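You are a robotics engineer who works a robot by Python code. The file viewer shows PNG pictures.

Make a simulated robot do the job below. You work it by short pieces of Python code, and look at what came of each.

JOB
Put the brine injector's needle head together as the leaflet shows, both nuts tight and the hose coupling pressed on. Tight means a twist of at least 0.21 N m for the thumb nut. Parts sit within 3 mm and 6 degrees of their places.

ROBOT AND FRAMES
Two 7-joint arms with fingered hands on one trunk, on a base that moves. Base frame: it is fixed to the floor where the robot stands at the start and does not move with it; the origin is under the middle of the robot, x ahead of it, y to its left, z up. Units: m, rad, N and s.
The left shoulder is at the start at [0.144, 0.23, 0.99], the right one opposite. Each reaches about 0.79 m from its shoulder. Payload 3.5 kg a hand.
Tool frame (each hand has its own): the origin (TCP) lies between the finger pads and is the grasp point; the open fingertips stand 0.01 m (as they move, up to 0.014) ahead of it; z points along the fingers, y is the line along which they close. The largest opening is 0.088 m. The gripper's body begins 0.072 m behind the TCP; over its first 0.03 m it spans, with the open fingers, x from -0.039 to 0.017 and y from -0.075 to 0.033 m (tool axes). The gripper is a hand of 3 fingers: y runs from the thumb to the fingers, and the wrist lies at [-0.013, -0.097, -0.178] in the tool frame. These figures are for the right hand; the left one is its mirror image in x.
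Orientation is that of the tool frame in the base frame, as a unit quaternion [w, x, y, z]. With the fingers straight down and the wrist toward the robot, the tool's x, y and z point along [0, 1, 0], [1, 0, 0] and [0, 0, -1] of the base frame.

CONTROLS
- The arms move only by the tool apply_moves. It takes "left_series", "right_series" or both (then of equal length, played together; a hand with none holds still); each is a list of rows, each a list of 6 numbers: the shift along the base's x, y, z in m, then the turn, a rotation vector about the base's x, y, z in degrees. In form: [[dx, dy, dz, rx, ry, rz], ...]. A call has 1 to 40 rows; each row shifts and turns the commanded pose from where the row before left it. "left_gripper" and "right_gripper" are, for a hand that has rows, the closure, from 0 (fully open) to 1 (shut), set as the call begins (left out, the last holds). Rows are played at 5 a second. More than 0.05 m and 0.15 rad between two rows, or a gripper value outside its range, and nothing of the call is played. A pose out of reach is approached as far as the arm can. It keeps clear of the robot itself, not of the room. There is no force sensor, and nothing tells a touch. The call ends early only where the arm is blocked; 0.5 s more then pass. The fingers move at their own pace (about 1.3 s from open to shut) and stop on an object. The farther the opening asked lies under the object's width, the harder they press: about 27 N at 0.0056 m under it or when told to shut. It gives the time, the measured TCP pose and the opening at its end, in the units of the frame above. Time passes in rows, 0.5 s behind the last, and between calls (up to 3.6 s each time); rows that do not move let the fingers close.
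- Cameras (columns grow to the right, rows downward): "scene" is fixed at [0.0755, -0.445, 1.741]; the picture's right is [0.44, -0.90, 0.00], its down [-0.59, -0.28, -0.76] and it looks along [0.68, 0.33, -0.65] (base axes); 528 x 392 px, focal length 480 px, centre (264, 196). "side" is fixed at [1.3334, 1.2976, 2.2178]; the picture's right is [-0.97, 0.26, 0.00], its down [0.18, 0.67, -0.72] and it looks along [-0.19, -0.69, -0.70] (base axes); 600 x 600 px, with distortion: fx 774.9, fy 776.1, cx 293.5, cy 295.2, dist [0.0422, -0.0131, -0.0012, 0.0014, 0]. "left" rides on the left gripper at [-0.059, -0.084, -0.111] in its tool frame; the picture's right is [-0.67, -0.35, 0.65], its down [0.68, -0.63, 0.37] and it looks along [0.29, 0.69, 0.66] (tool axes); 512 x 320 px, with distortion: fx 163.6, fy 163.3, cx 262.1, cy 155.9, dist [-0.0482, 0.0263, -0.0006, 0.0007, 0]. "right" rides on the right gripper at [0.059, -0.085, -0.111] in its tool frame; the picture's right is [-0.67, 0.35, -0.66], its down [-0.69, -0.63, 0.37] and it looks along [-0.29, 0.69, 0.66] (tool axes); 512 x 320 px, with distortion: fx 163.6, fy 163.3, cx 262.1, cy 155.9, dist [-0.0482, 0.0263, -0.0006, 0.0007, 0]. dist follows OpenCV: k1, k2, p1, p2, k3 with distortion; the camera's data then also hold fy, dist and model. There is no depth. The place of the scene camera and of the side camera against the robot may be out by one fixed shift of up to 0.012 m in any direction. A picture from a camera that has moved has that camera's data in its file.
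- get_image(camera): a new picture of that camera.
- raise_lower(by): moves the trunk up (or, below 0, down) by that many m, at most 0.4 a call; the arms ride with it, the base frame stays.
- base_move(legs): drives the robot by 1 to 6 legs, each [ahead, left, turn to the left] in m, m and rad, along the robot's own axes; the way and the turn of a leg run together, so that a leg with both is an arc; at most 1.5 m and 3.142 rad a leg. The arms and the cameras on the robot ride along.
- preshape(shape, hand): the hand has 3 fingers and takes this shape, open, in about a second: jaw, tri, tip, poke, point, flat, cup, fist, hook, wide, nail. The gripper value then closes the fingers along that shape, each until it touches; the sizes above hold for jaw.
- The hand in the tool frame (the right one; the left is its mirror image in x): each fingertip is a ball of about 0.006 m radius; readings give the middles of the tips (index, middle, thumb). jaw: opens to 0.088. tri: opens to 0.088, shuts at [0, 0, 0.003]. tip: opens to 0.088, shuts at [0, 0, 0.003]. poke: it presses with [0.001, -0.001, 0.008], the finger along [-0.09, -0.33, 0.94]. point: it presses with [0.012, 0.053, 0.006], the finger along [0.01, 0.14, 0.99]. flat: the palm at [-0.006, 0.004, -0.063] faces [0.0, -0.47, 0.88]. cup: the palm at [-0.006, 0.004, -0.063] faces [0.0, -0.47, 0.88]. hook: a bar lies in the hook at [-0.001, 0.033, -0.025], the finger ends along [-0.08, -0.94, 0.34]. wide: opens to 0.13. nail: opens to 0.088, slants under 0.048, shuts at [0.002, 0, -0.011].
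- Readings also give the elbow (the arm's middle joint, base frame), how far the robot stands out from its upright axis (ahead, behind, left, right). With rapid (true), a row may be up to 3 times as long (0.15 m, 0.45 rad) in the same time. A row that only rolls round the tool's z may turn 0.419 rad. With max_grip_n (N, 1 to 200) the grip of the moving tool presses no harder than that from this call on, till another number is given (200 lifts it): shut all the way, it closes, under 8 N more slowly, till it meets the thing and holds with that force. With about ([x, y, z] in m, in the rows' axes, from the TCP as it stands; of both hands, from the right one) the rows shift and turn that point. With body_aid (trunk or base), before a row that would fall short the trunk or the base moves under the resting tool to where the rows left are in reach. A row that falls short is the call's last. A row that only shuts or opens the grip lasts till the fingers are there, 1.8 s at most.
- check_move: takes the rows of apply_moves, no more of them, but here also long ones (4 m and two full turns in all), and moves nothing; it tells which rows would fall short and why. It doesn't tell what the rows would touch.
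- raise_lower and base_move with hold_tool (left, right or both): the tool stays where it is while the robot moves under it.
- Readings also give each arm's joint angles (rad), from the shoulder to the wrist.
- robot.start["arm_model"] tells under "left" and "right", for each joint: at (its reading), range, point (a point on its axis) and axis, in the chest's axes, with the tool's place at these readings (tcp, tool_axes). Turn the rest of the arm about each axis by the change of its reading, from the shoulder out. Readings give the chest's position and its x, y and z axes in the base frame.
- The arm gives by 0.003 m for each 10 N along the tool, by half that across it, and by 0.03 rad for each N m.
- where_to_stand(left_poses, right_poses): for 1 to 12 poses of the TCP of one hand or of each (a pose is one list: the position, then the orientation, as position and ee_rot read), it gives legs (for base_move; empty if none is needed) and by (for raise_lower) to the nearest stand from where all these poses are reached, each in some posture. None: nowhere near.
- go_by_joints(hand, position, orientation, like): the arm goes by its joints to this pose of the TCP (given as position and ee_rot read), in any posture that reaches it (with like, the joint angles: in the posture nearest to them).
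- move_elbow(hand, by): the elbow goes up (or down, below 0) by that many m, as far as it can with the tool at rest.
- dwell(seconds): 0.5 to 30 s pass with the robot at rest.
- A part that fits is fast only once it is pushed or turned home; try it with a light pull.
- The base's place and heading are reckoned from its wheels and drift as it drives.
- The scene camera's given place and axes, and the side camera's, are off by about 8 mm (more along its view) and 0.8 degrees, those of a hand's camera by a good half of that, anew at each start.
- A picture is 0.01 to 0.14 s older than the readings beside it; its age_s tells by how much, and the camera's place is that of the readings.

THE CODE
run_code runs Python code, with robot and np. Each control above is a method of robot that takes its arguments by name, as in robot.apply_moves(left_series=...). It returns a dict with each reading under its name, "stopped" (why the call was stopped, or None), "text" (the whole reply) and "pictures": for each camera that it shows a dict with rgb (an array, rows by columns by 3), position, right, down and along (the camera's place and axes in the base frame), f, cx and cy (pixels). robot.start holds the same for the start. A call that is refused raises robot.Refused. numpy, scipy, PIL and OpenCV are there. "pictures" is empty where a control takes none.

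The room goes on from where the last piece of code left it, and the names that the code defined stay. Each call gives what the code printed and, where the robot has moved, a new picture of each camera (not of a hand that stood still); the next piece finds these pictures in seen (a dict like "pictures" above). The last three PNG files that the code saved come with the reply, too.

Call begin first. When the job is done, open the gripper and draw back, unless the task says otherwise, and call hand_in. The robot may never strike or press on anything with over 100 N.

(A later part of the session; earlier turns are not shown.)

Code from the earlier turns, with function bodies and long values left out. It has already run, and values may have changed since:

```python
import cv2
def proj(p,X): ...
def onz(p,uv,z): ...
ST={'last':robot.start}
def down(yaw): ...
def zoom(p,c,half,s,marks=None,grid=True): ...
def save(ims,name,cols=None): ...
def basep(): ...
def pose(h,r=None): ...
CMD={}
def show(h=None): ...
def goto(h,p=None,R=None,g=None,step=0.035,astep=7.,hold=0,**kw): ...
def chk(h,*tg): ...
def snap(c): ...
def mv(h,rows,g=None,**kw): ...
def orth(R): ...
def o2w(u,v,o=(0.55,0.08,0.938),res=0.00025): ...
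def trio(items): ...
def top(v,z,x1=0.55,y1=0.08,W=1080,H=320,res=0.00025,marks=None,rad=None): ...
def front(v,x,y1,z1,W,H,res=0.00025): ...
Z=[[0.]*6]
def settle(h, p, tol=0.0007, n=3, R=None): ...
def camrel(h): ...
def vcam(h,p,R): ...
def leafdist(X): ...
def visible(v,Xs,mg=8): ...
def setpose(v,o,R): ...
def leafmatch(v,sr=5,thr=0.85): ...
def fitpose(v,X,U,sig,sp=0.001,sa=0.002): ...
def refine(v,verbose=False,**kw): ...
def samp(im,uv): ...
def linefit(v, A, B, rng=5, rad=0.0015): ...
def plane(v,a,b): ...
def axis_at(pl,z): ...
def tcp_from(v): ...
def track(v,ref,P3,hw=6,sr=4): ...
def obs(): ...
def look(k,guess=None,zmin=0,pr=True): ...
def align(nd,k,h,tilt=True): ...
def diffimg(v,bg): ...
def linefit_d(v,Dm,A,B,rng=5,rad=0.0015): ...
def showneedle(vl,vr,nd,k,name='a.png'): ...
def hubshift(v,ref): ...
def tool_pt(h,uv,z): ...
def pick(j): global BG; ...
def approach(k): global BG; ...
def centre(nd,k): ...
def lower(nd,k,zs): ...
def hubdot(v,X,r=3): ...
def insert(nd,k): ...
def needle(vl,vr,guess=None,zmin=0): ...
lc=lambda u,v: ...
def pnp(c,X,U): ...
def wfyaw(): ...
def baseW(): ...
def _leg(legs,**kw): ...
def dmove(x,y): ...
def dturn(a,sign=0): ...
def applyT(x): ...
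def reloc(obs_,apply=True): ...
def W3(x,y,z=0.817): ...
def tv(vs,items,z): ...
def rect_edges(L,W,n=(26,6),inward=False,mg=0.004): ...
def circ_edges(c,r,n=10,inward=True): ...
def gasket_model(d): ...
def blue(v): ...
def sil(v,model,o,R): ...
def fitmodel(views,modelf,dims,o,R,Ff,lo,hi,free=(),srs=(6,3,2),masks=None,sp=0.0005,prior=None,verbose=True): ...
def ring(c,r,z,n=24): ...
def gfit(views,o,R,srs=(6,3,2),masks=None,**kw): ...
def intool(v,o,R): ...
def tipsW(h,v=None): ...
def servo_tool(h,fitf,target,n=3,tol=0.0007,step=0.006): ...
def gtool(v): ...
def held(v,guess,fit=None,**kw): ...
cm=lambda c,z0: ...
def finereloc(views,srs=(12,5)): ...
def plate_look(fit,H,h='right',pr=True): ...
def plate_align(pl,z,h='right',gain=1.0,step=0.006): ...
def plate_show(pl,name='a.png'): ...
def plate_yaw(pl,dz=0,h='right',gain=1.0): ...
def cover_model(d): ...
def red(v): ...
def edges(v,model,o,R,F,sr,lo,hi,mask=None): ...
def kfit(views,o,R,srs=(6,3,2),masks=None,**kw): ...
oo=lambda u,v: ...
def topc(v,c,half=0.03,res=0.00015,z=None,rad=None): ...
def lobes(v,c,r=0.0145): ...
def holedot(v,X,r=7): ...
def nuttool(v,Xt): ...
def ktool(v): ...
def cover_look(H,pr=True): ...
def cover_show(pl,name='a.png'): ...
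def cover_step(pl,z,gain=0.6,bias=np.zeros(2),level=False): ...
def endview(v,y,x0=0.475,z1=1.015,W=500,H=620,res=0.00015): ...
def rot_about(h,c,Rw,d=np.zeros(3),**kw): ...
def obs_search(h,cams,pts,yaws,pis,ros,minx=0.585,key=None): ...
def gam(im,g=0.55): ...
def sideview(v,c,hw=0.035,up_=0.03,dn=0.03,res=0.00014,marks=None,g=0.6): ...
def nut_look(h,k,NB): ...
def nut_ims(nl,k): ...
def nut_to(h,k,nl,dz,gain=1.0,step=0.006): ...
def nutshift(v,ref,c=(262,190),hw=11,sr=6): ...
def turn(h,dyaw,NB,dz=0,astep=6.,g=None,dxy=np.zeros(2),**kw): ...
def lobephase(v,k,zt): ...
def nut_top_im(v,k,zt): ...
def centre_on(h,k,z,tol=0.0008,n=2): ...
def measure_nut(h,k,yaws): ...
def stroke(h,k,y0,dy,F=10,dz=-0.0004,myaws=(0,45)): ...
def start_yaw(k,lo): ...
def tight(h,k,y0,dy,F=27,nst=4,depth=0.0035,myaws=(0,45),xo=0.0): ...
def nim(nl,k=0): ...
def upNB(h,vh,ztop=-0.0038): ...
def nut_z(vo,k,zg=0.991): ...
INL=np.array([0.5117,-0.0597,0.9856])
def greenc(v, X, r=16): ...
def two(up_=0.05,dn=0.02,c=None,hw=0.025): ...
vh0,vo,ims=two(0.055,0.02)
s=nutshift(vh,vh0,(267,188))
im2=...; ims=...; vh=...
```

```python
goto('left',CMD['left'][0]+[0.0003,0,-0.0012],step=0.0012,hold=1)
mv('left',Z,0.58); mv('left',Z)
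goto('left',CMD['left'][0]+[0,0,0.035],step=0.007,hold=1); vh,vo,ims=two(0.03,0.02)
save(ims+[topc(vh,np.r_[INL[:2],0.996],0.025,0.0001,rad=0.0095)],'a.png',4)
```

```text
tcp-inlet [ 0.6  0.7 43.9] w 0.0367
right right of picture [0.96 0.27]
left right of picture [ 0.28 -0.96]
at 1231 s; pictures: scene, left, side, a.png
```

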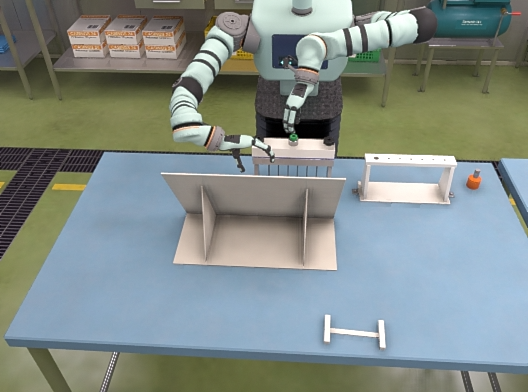

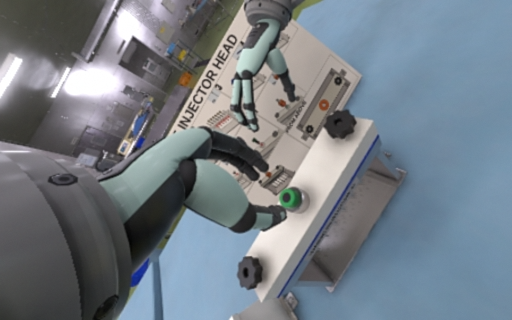

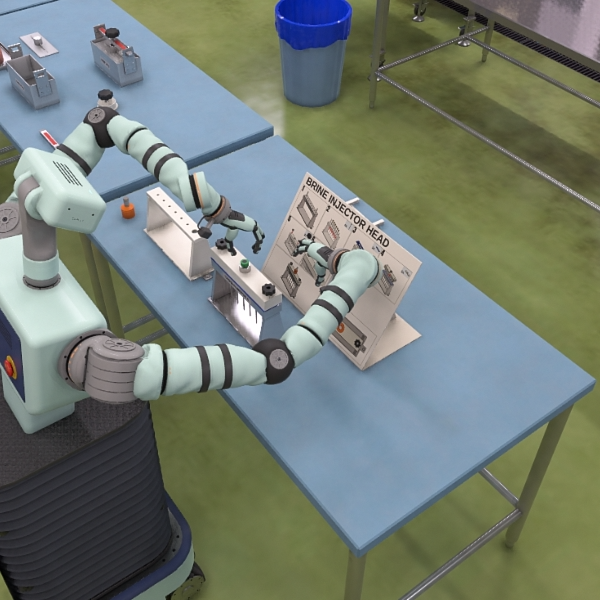

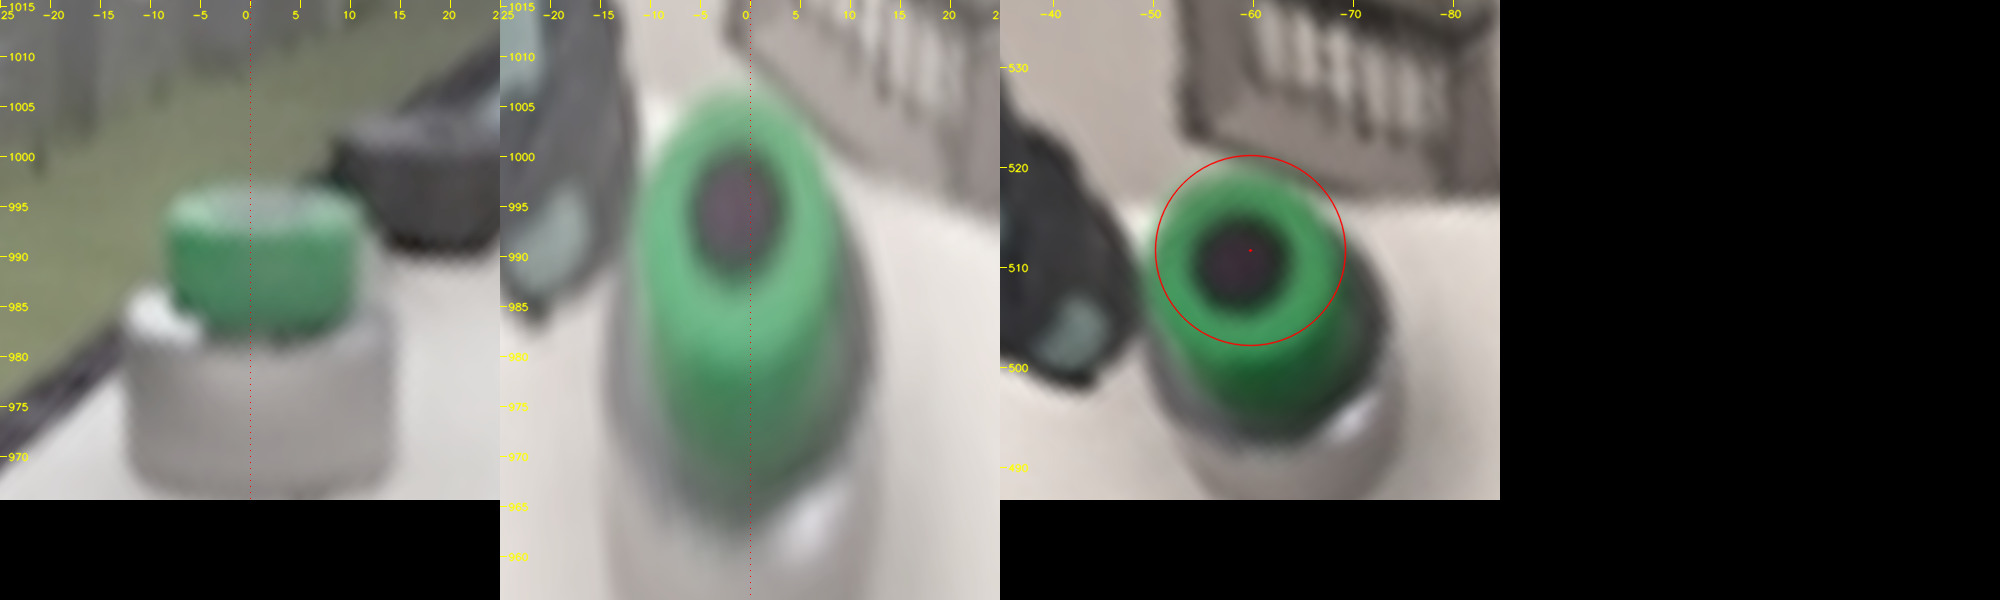

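```python
INL=np.array([0.5120,-0.0588,0.9845])
goto('left',[0.512,-0.03,1.07],step=0.02,g=0.25)
print(chk('left',([0.49,0.25,1.06],down(-10)),([0.47,0.49,1.02],down(0)),([0.47,0.49,0.82],down(0))))
goto('left',[0.49,0.25,1.06],down(-10),step=0.035)
goto('left',[0.47,0.49,1.0],down(0),step=0.035,hold=1); v1=snap('left')
goto('left',[0.47,0.49,0.90],down(0),step=0.02,hold=2); show('left'); v2=snap('left')
C=np.array([0.47,0.49,0.831])
save([topc(v1,C,0.04,0.00016,rad=0.018),topc(v2,C,0.04,0.00016,rad=0.018),sideview(v2,C,0.035,0.05,0.06,0.00016)],'a.png',3)
```

```text
every row is in reach
left fingertips at the last pose, as now bent (base frame): [[1.547, -0.563, 0.817], [1.553, -0.576, 0.816], [1.617, -0.529, 0.817]]
left p [0.4693 0.488  0.9003] err mm [-0.7 -2.   0.3] z [-0.001   0.0017 -1.    ] yaw -0.00 w 0.0657 q [ 1.43  1.94 -1.7   1.75  1.92 -0.53  0.21] elb [0.11 0.48 1.2 ]
at 1238 s; pictures: scene, left, side, a.png
```

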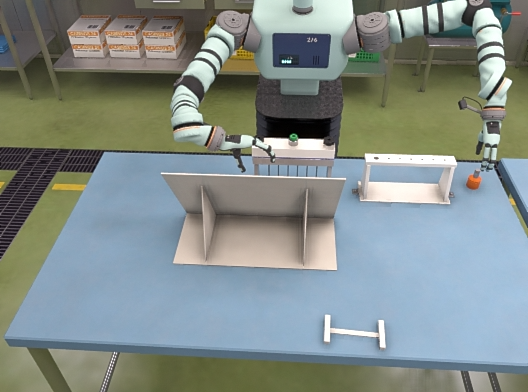

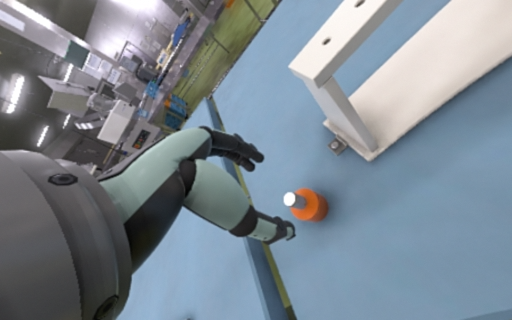

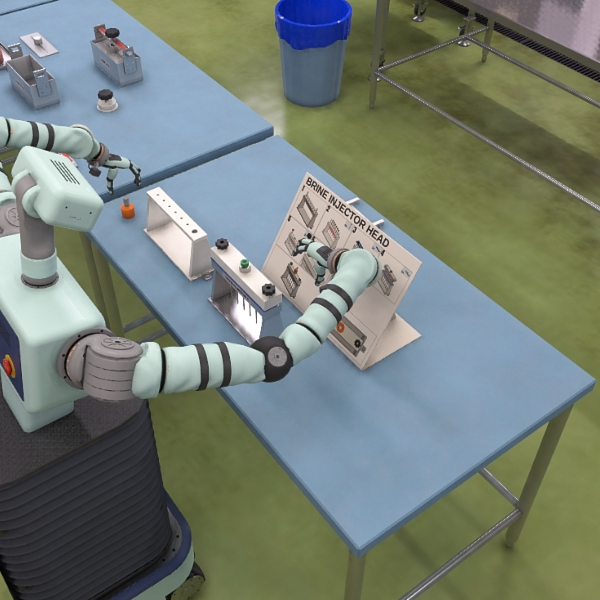

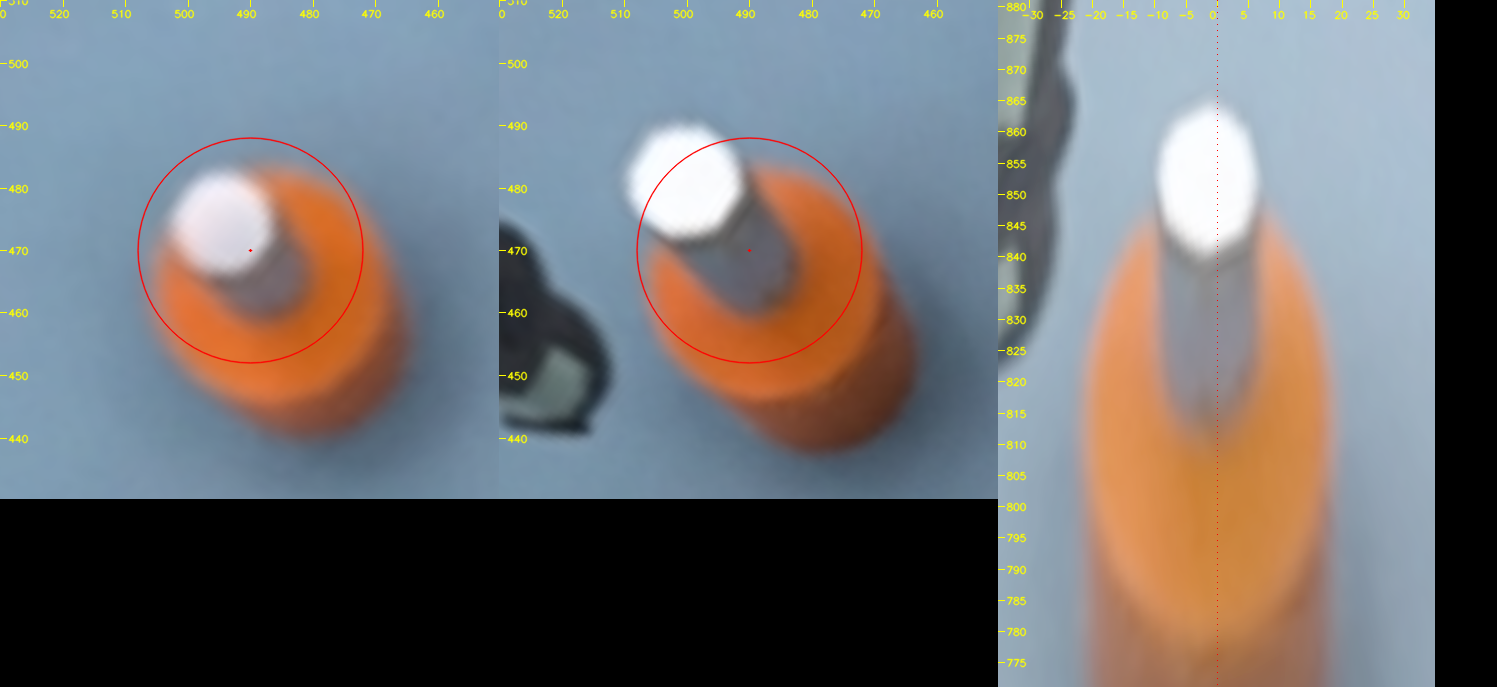

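```python
def nip(v,X,r=16,thr=0.75):
    u=proj(v,X); a,b=int(round(u[0])),int(round(u[1])); im=v['rgb'].astype(np.float32)[b-r:b+r+1,a-r:a+r+1]; g=im.min(2); hi=np.percentile(g[r-4:r+5,r-4:r+5],70)
    m=(g>hi*0.87).astype(np.uint8); n,lab=cv2.connectedComponents(m); k=np.bincount(lab[r-3:r+4,r-3:r+4].ravel(),minlength=n)[1:].argmax()+1; yy,xx=np.mgrid[-r:r+1,-r:r+1]; w=lab==k
    return np.array([a+xx[w].mean(),b+yy[w].mean()])
CT=np.array([0.4662,0.489,0.858]); u1=nip(v1,CT); u2=nip(v2,CT); print(onz(v1,u1,0.858),onz(v2,u2,0.858))
goto('left',[0.4665,0.490,0.85],down(0),step=0.012,hold=2); v3=snap('left'); u3=nip(v3,CT); print(onz(v3,u3,0.858),tcp_from(v3)[0])
goto('left',[0.4665,0.490,0.8195],down(0),step=0.008,hold=2); v4=snap('left'); show('left')
save([gam(zoom(v3,(262,188),45,5,u3),0.8),gam(zoom(v4,(255,188),45,5,proj(v4,[CT,CT-[0,0,0.027],CT-[0,0,0.058]])),0.8),sideview(v4,np.r_[CT[:2],0.83],0.035,0.04,0.05,0.00018)],'a.png',3)
```

```text
[0.4659 0.488  0.858 ] [0.4663 0.4891 0.858 ]
[0.4704 0.4901 0.858 ] [0.4635 0.4897 0.8484]
left p [0.4665 0.4876 0.8192] err mm [ 0.  -2.4 -0.3] z [-0.0027  0.0008 -1.    ] yaw -0.00 w 0.0657 q [ 1.28  1.8  -1.77  1.68  1.74 -0.26  0.24] elb [0.14 0.48 1.18]
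at 1241 s; pictures: scene, left, side, a.png
```

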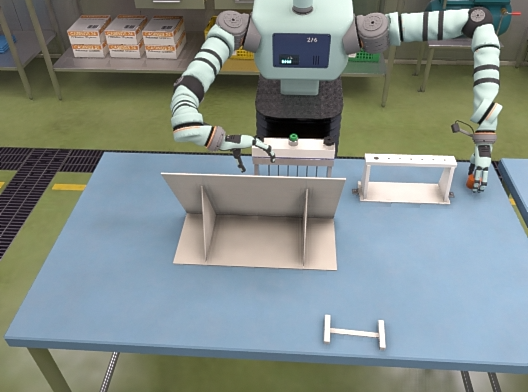

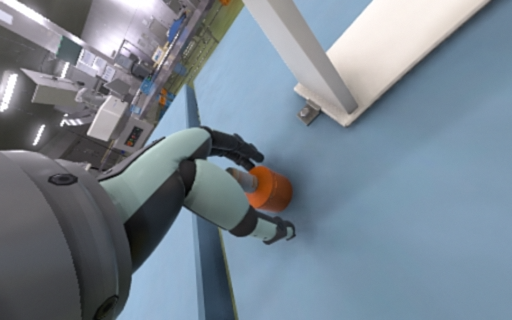

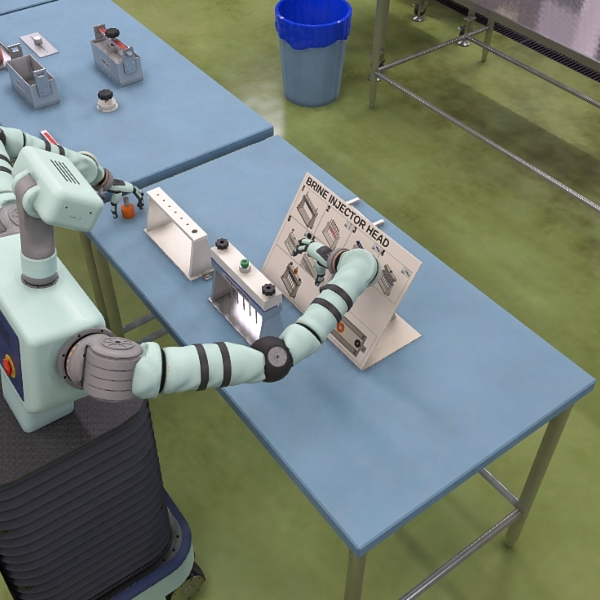

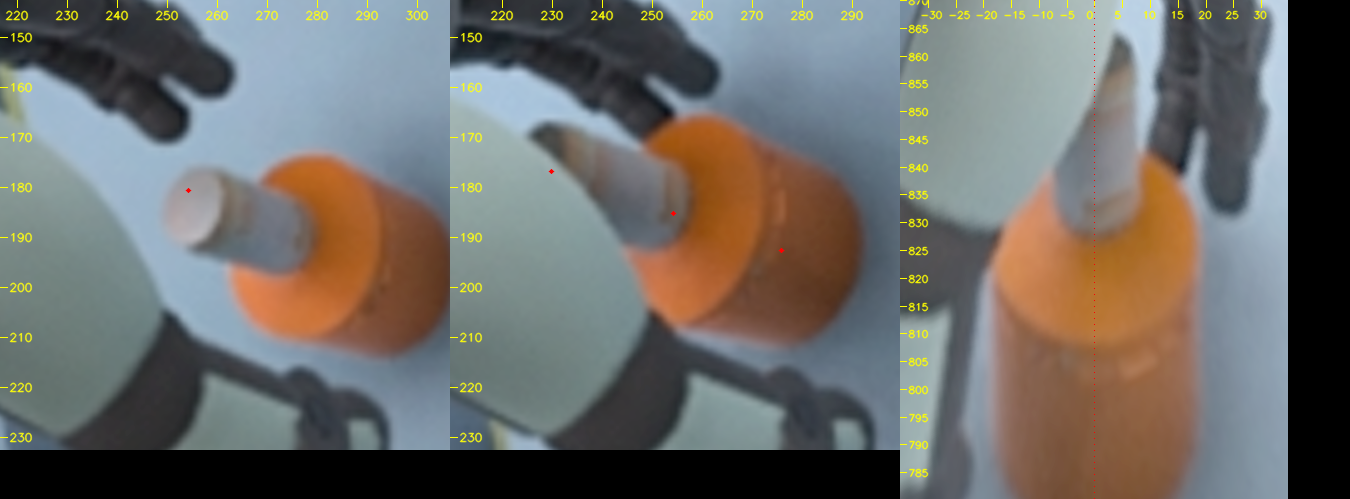

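```python
goto('left',CMD['left'][0]+[0,0.001,-0.0005],hold=1)
mv('left',Z,1.0,max_grip_n=10); mv('left',Z); show('left'); va=snap('left'); print(ST['last']['left_fingertips']); zC=pose('left')[0][2]
goto('left',CMD['left'][0]+[0,0,0.03],step=0.006,hold=1); vb=snap('left'); show('left'); print(ST['last']['left_fingertips'])
save([gam(zoom(va,(260,188),45,6),0.7),gam(zoom(vb,(260,188),45,6),0.7)],'a.png',3)
```

```text
left p [0.4661 0.4894 0.818 ] err mm [-0.4 -1.6 -1. ] z [-0.001   0.0017 -1.    ] yaw 0.10 w 0.0282 q [ 1.27  1.8  -1.77  1.68  1.76 -0.26  0.22] elb [0.14 0.48 1.18]
[[-0.0066, 0.019, 0.0036], [0.0074, 0.0175, 0.0035], [-0.0005, -0.0232, 0.0016]]
left p [0.4657 0.4906 0.847 ] err mm [-0.8 -0.4 -2. ] z [-0.0027  0.0008 -1.    ] yaw 0.10 w 0.028 q [ 1.31  1.86 -1.72  1.72  1.83 -0.35  0.2 ] elb [0.12 0.48 1.19]
[[-0.0066, 0.019, 0.0036], [0.0074, 0.0175, 0.0035], [-0.0005, -0.0238, 0.0019]]
at 1246 s; pictures: scene, left, side, a.png
```

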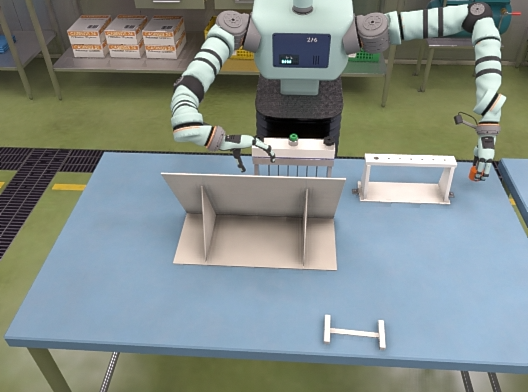

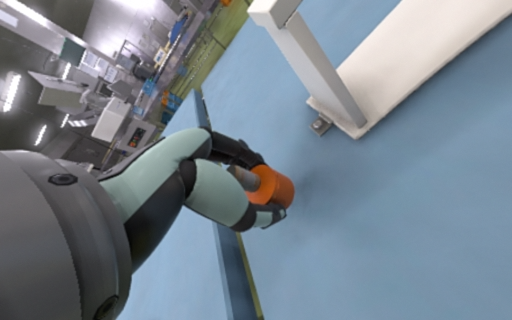

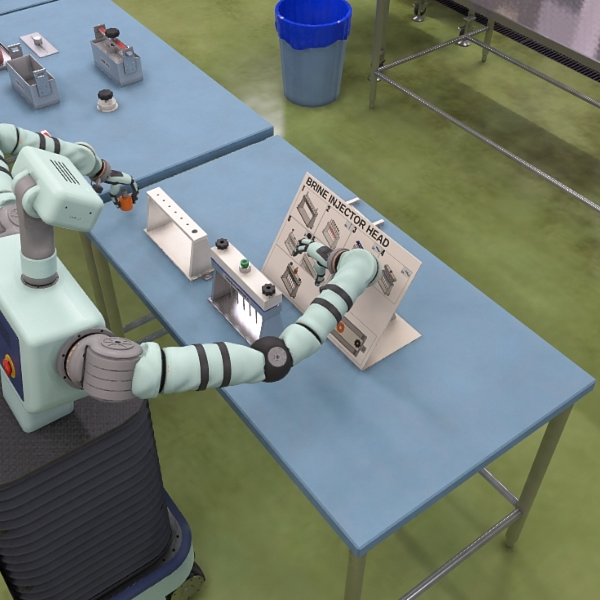

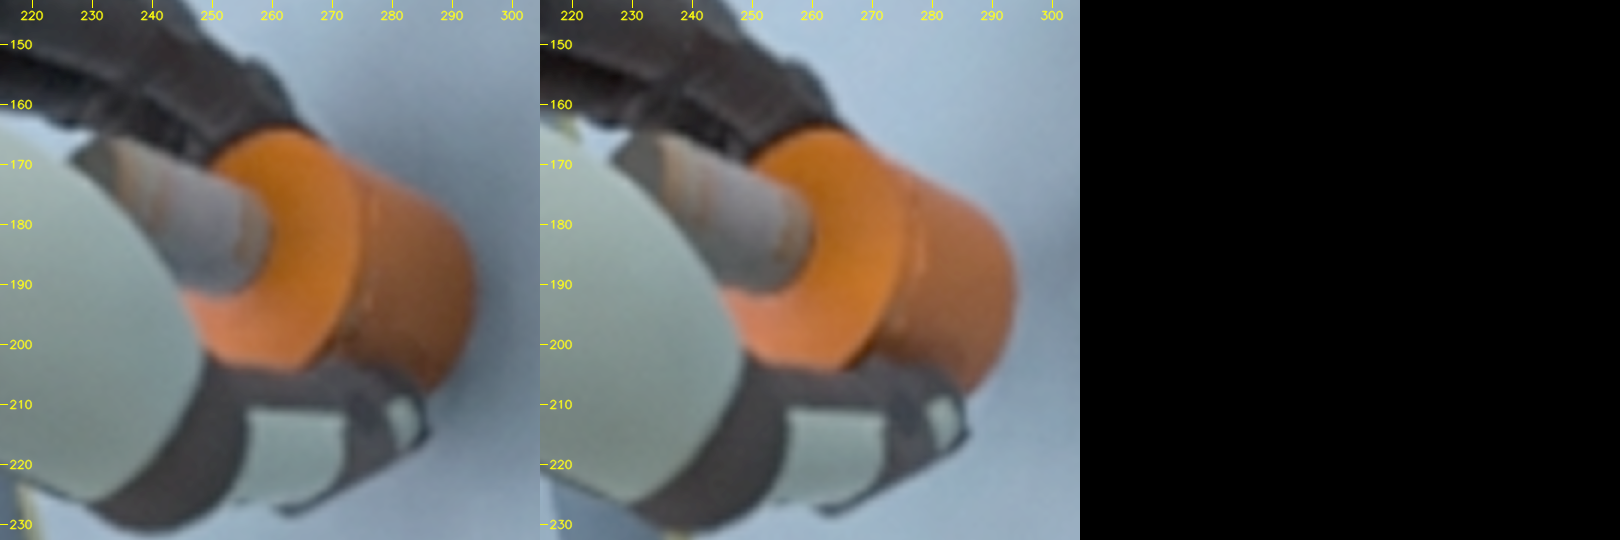

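```python
goto('left',[0.468,0.49,1.0],step=0.02)
goto('left',[0.49,0.28,1.055],down(-10),step=0.025)
goto('left',[INL[0],INL[1],1.055],down(-20),step=0.025)
goto('left',[INL[0],INL[1],1.024],step=0.008,hold=2); show('left'); print(ST['last']['left_fingertips'])
vh,vo,ims=two(0.075,0.02,hw=0.03); save(ims+[gam(zoom(vh,(265,188),45,6),0.7)],'a.png',3)
```

```text
left p [ 0.5114 -0.0602  1.023 ] err mm [-0.6 -1.4 -1. ] z [ 0.0063  0.0001 -1.    ] yaw -19.98 w 0.0254 q [ 1.91  0.79 -1.35  1.87  1.66 -1.51  1.69] elb [0.37 0.27 1.21]
[[-0.0072, 0.0192, 0.0048], [0.0079, 0.0178, 0.0037], [0.0015, -0.0232, 0.0035]]
tcp-inlet [-0.8 -1.3 37.9] w 0.0254
right right of picture [0.96 0.27]
left right of picture [ 0.29 -0.96]
at 1256 s; pictures: scene, left, side, a.png
```

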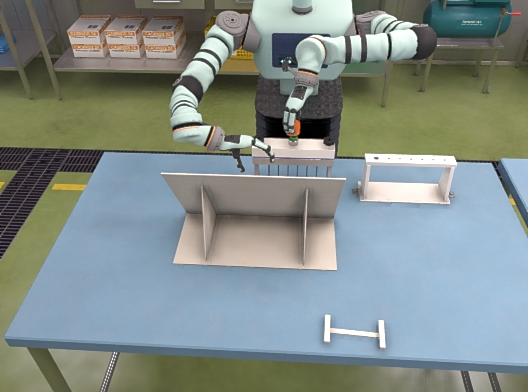

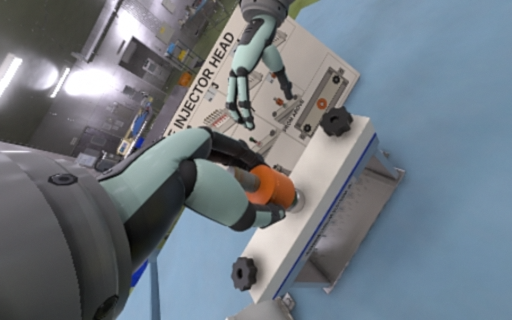

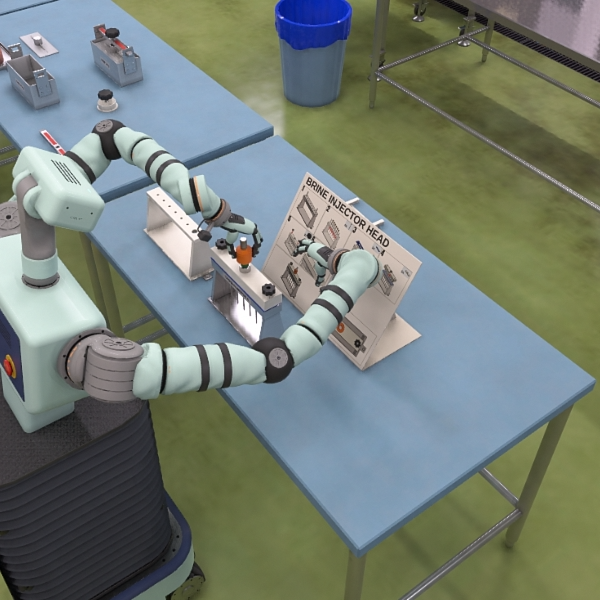

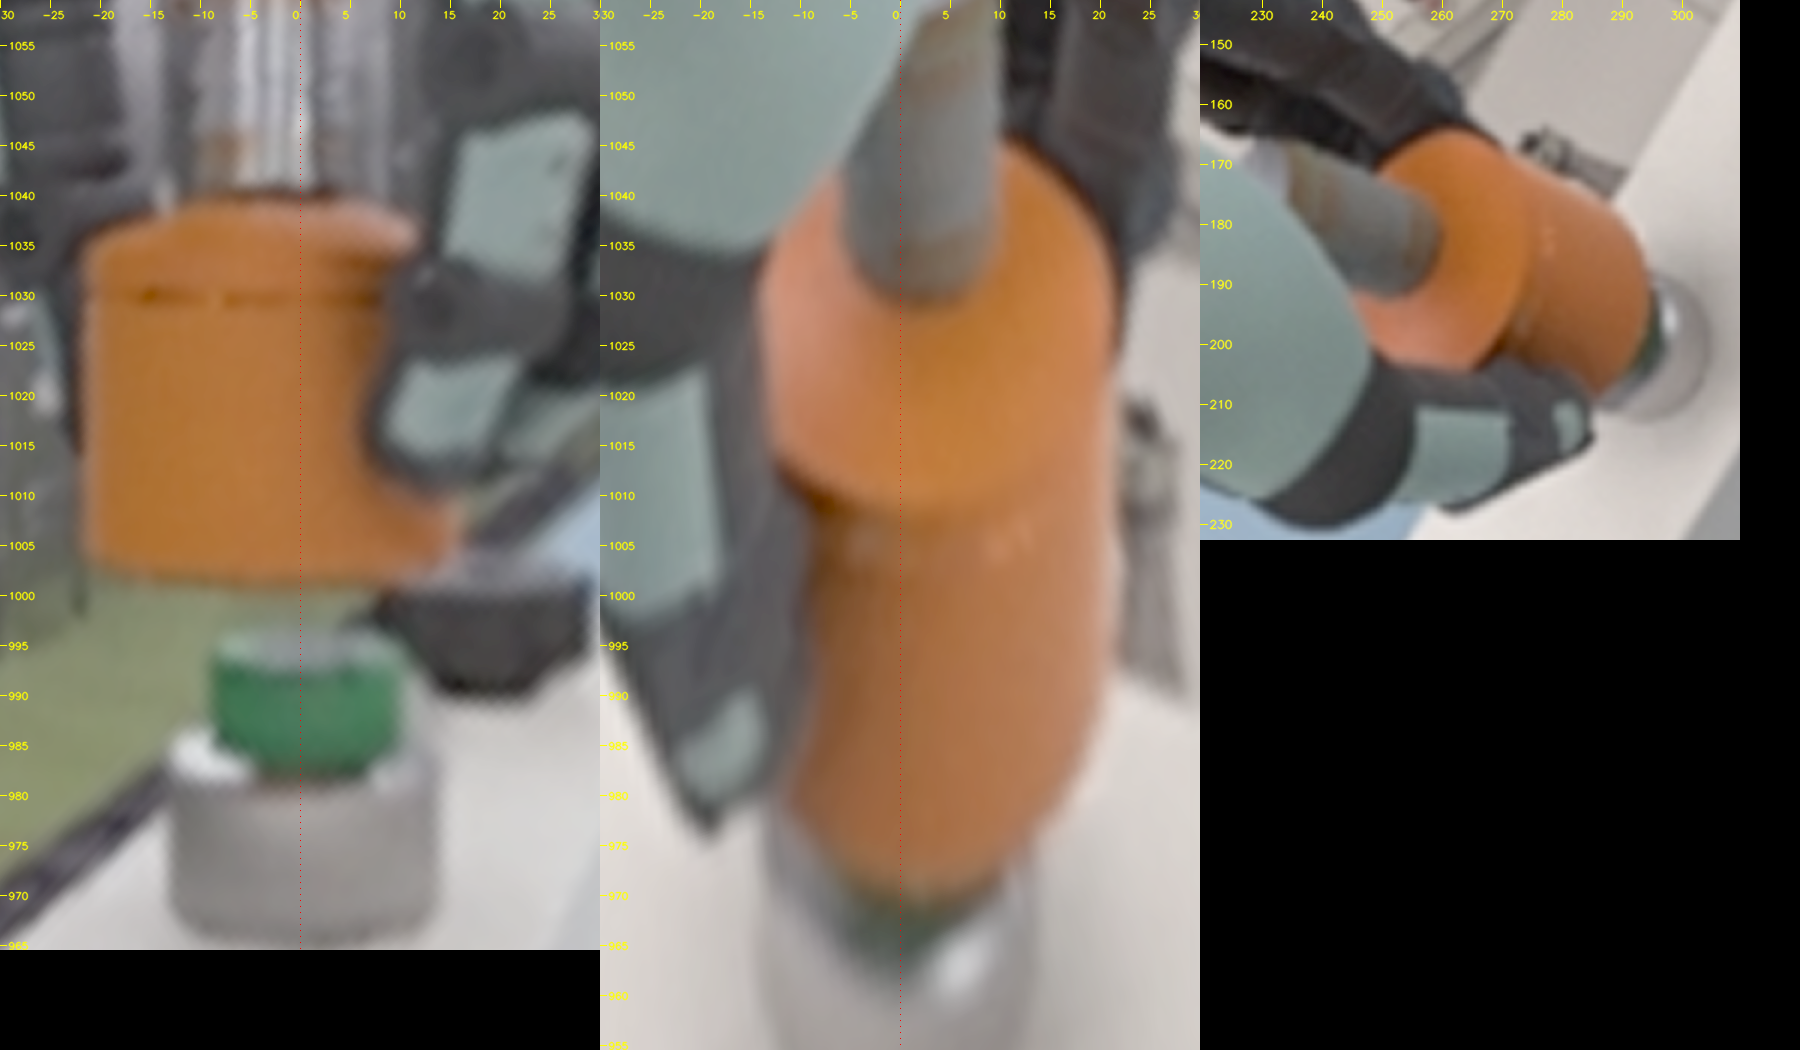

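```python
goto('left',CMD['left'][0]+[0.002,0.003,-0.005],step=0.003,hold=2); vh0,vo,ims=two(0.065,0.02,hw=0.025)
save(ims,'a.png',2)
```

```text
tcp-inlet [ 0.4  2.1 33.4] w 0.026
right right of picture [0.96 0.27]
left right of picture [ 0.27 -0.96]
at 1257 s; pictures: scene, left, side, a.png
```

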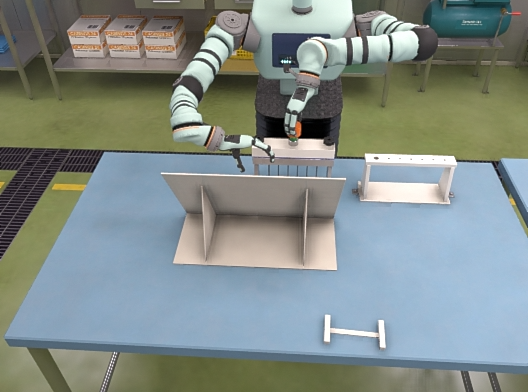

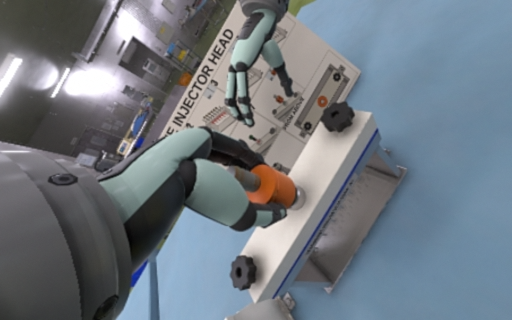

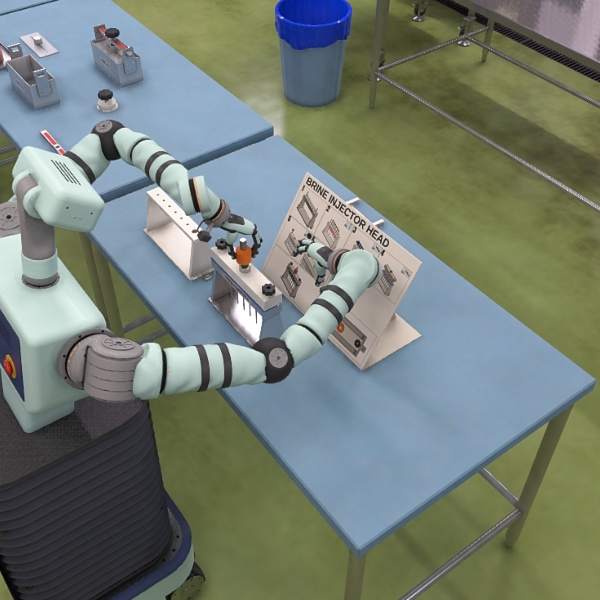

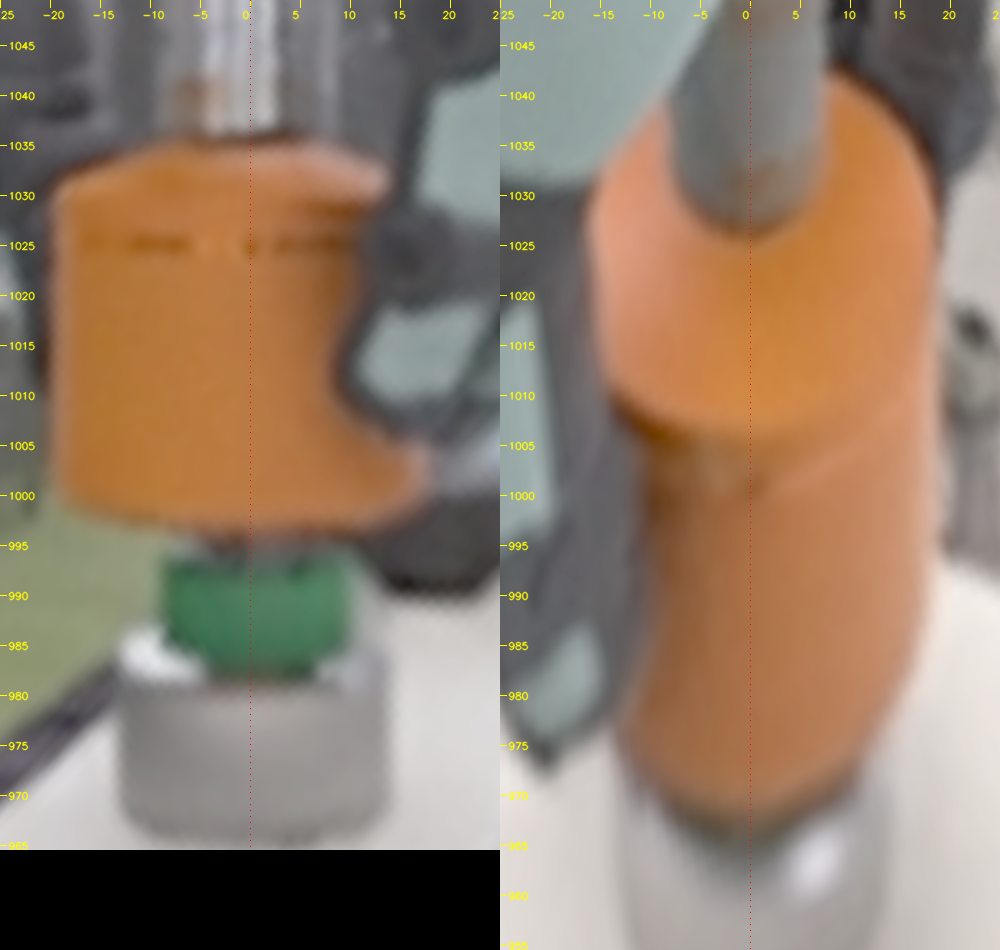

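```python
goto('left',CMD['left'][0]+[0.001,0.0002,-0.0115],step=0.002,hold=2); vh,vo,ims=two(0.055,0.02,hw=0.025); print(nutshift(vh,vh0,(255,184)))
save(ims,'a.png',2)
```

```text
tcp-inlet [ 0.6  2.4 22.5] w 0.026
right right of picture [0.96 0.27]
left right of picture [ 0.27 -0.96]
[-0.01  0.18  0.99]
at 1258 s; pictures: scene, left, side, a.png
```

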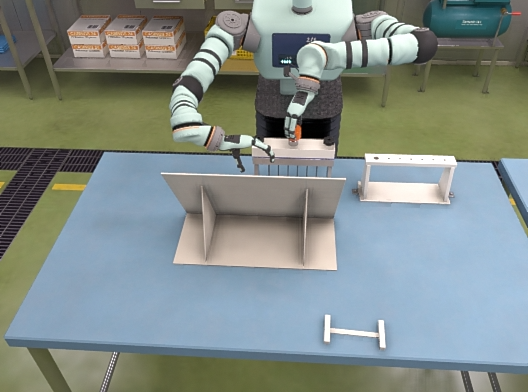

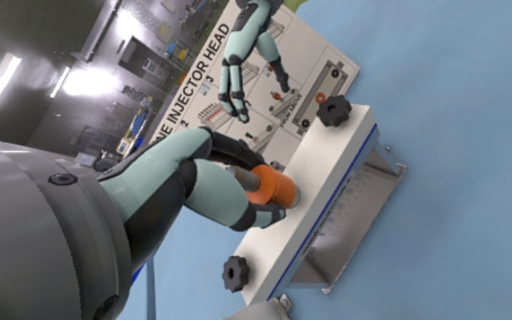

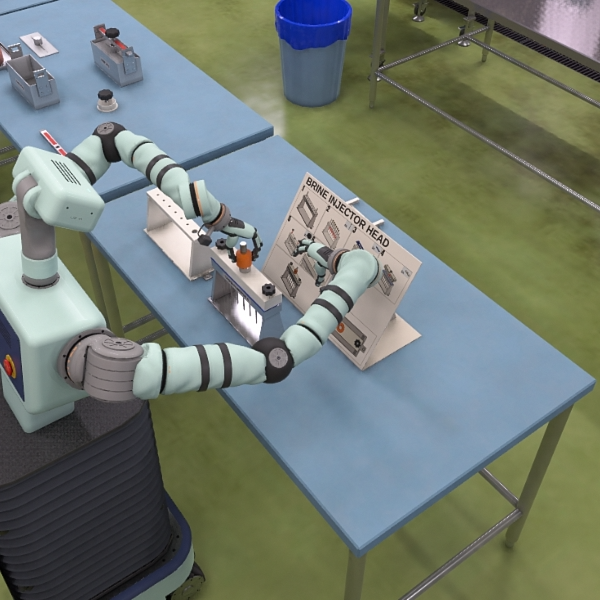

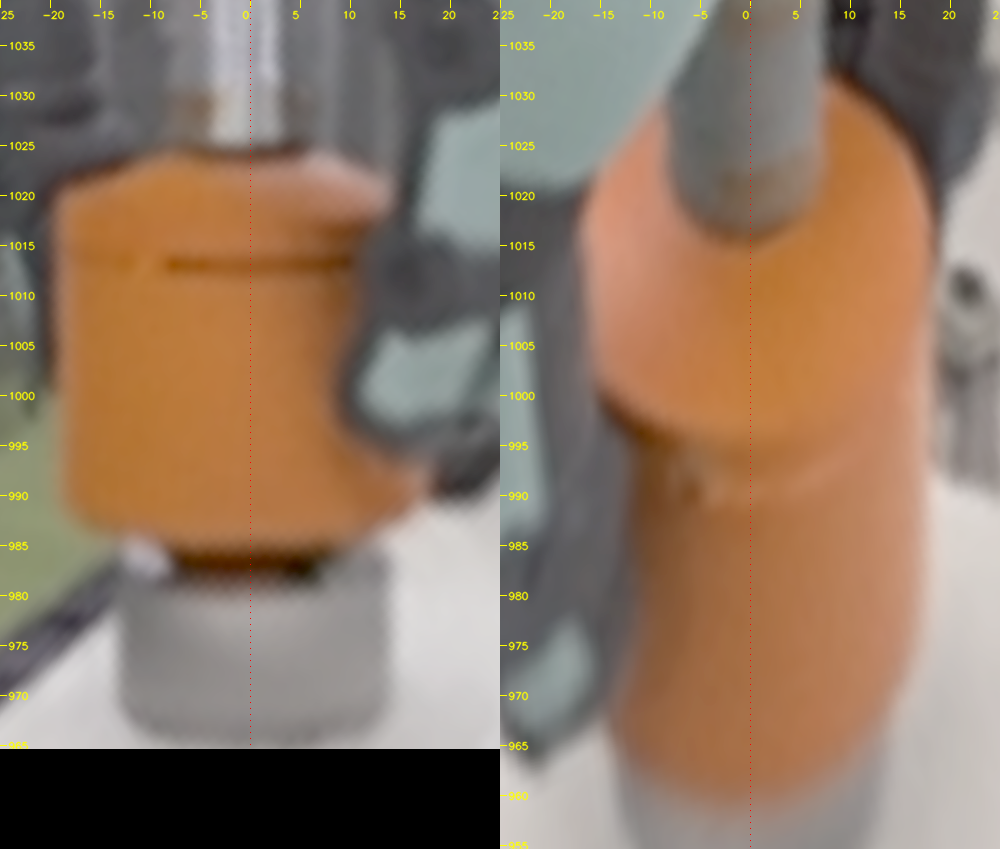

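```python
goto('left',CMD['left'][0]+[0.0007,0.0001,-0.001],hold=1)
ims=[]; vref=vh
def cstep(dz,dxy=(0,0),step=0.001):
    goto('left',CMD['left'][0]+[dxy[0],dxy[1],dz],step=step,hold=1)
    vh=refine(snap('left')); vo=refine(snap('right')); P,R=tcp_from(vh); s=nutshift(vh,vref,(255,184))
    print('cmd z %.1f tcp-inlet'%((CMD['left'][0][2]-INL[2])*1000),np.round((P-INL)*1000,1),'enc-cmd',np.round((pose('left')[0]-CMD['left'][0])*1000,1),'w',ST['last']['left_width'],'shift',s)
    return vh,vo,P,s
for i in range(4):
    vh,vo,P,s=cstep(-0.003); ims.append(sideview(vo,INL,0.025,0.05,0.025,0.0001))
    if s is None or np.hypot(s[0],s[1])>1.2 or P[2]-CMD['left'][0][2]>0.002: break
save(ims,'a.png',4)
```

```text
cmd z 19.0 tcp-inlet [ 1.9  2.9 19.1] enc-cmd [-1.  -0.4  1. ] w 0.026 shift [-0.01  0.01  1.  ]
cmd z 16.0 tcp-inlet [ 2.4  2.1 16.1] enc-cmd [-0.6 -1.6 -0.4] w 0.0252 shift [ 0.21 -1.51  0.96]
at 1261 s; pictures: scene, left, side, a.png
```

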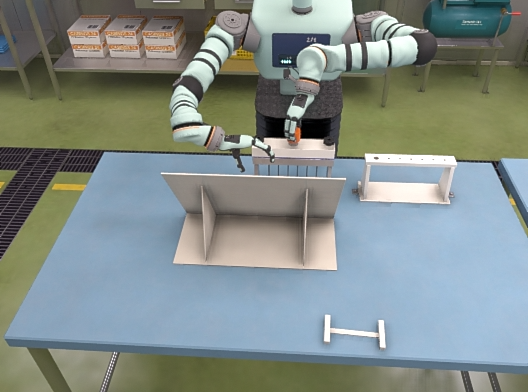

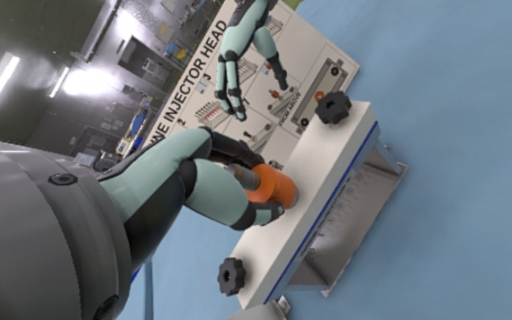

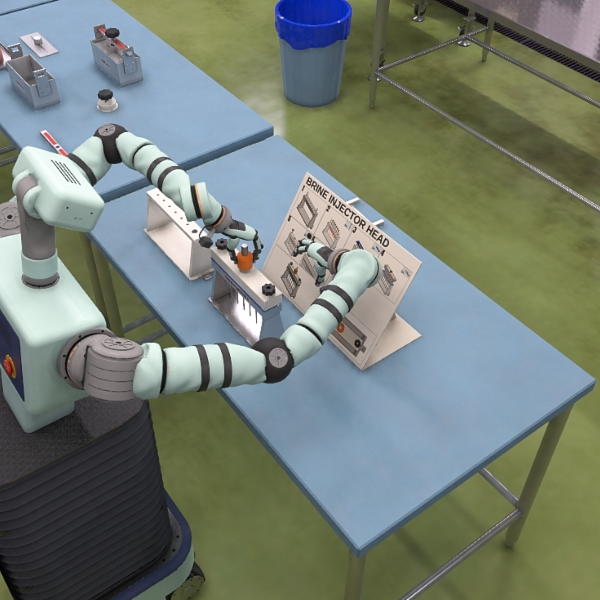

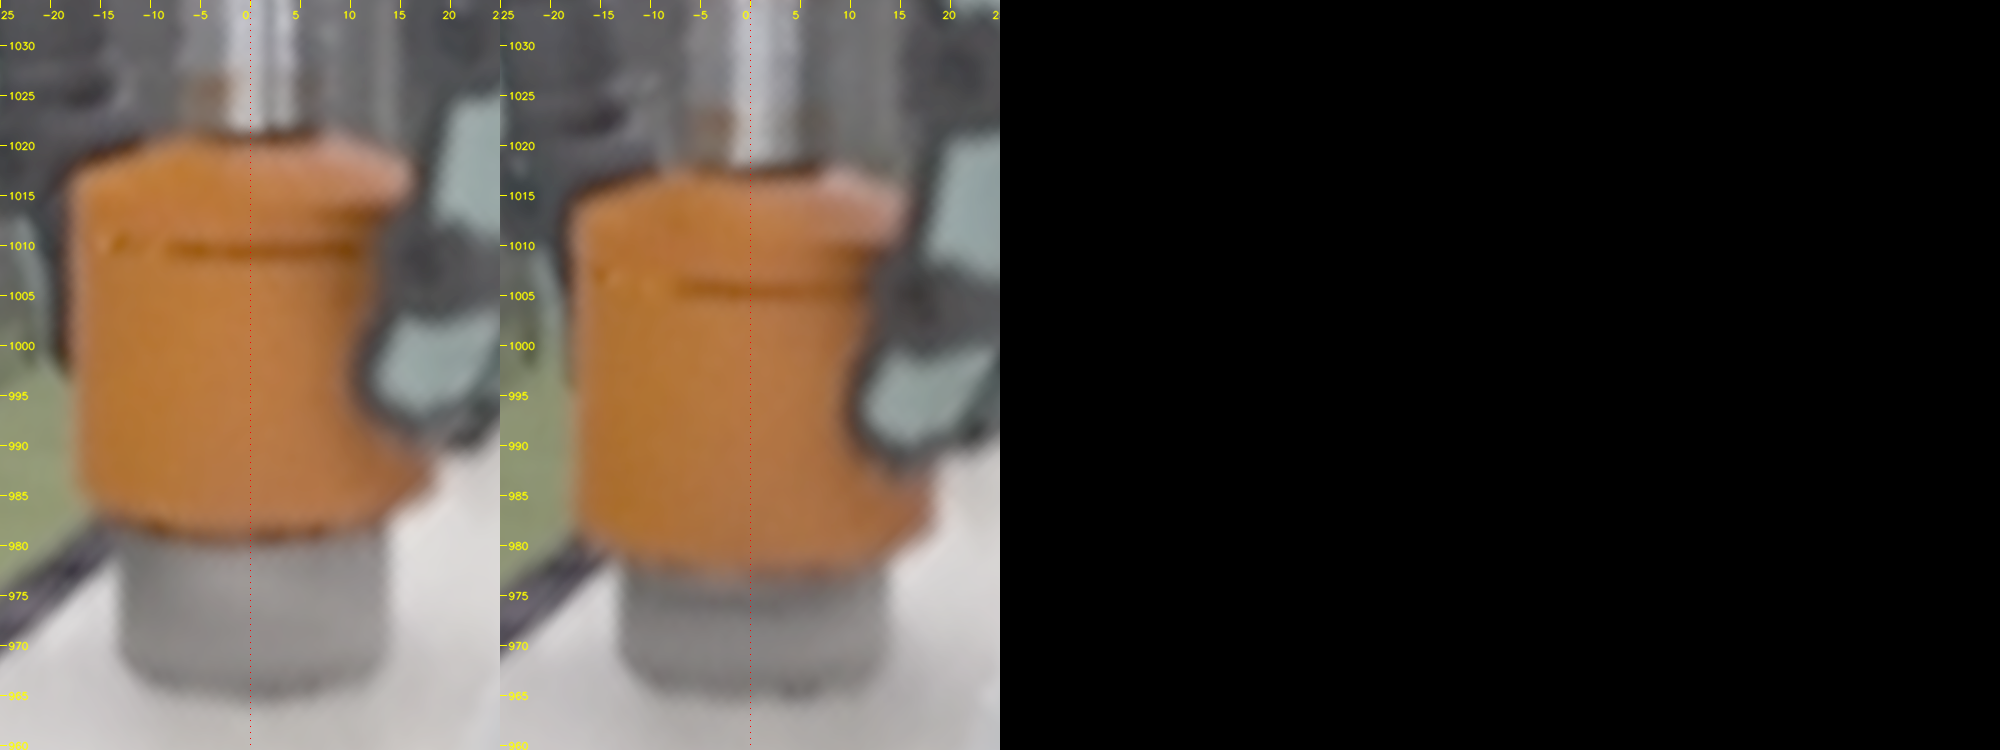

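```python
vh,vo,ims=two(0.06,0.035,hw=0.025)
print(ST['last']['left_fingertips'])
save(ims+[gam(zoom(vref,(265,188),45,5.5),0.7),gam(zoom(vh,(265,188),45,5.5),0.7)],'a.png',4)
```

```text
tcp-inlet [ 2.4  2.1 16.1] w 0.0252
right right of picture [0.96 0.27]
left right of picture [ 0.27 -0.96]
[[-0.0064, 0.0166, 0.0036], [0.0083, 0.0169, 0.0028], [0.001, -0.0202, 0.001]]
at 1261 s; pictures: a.png
```

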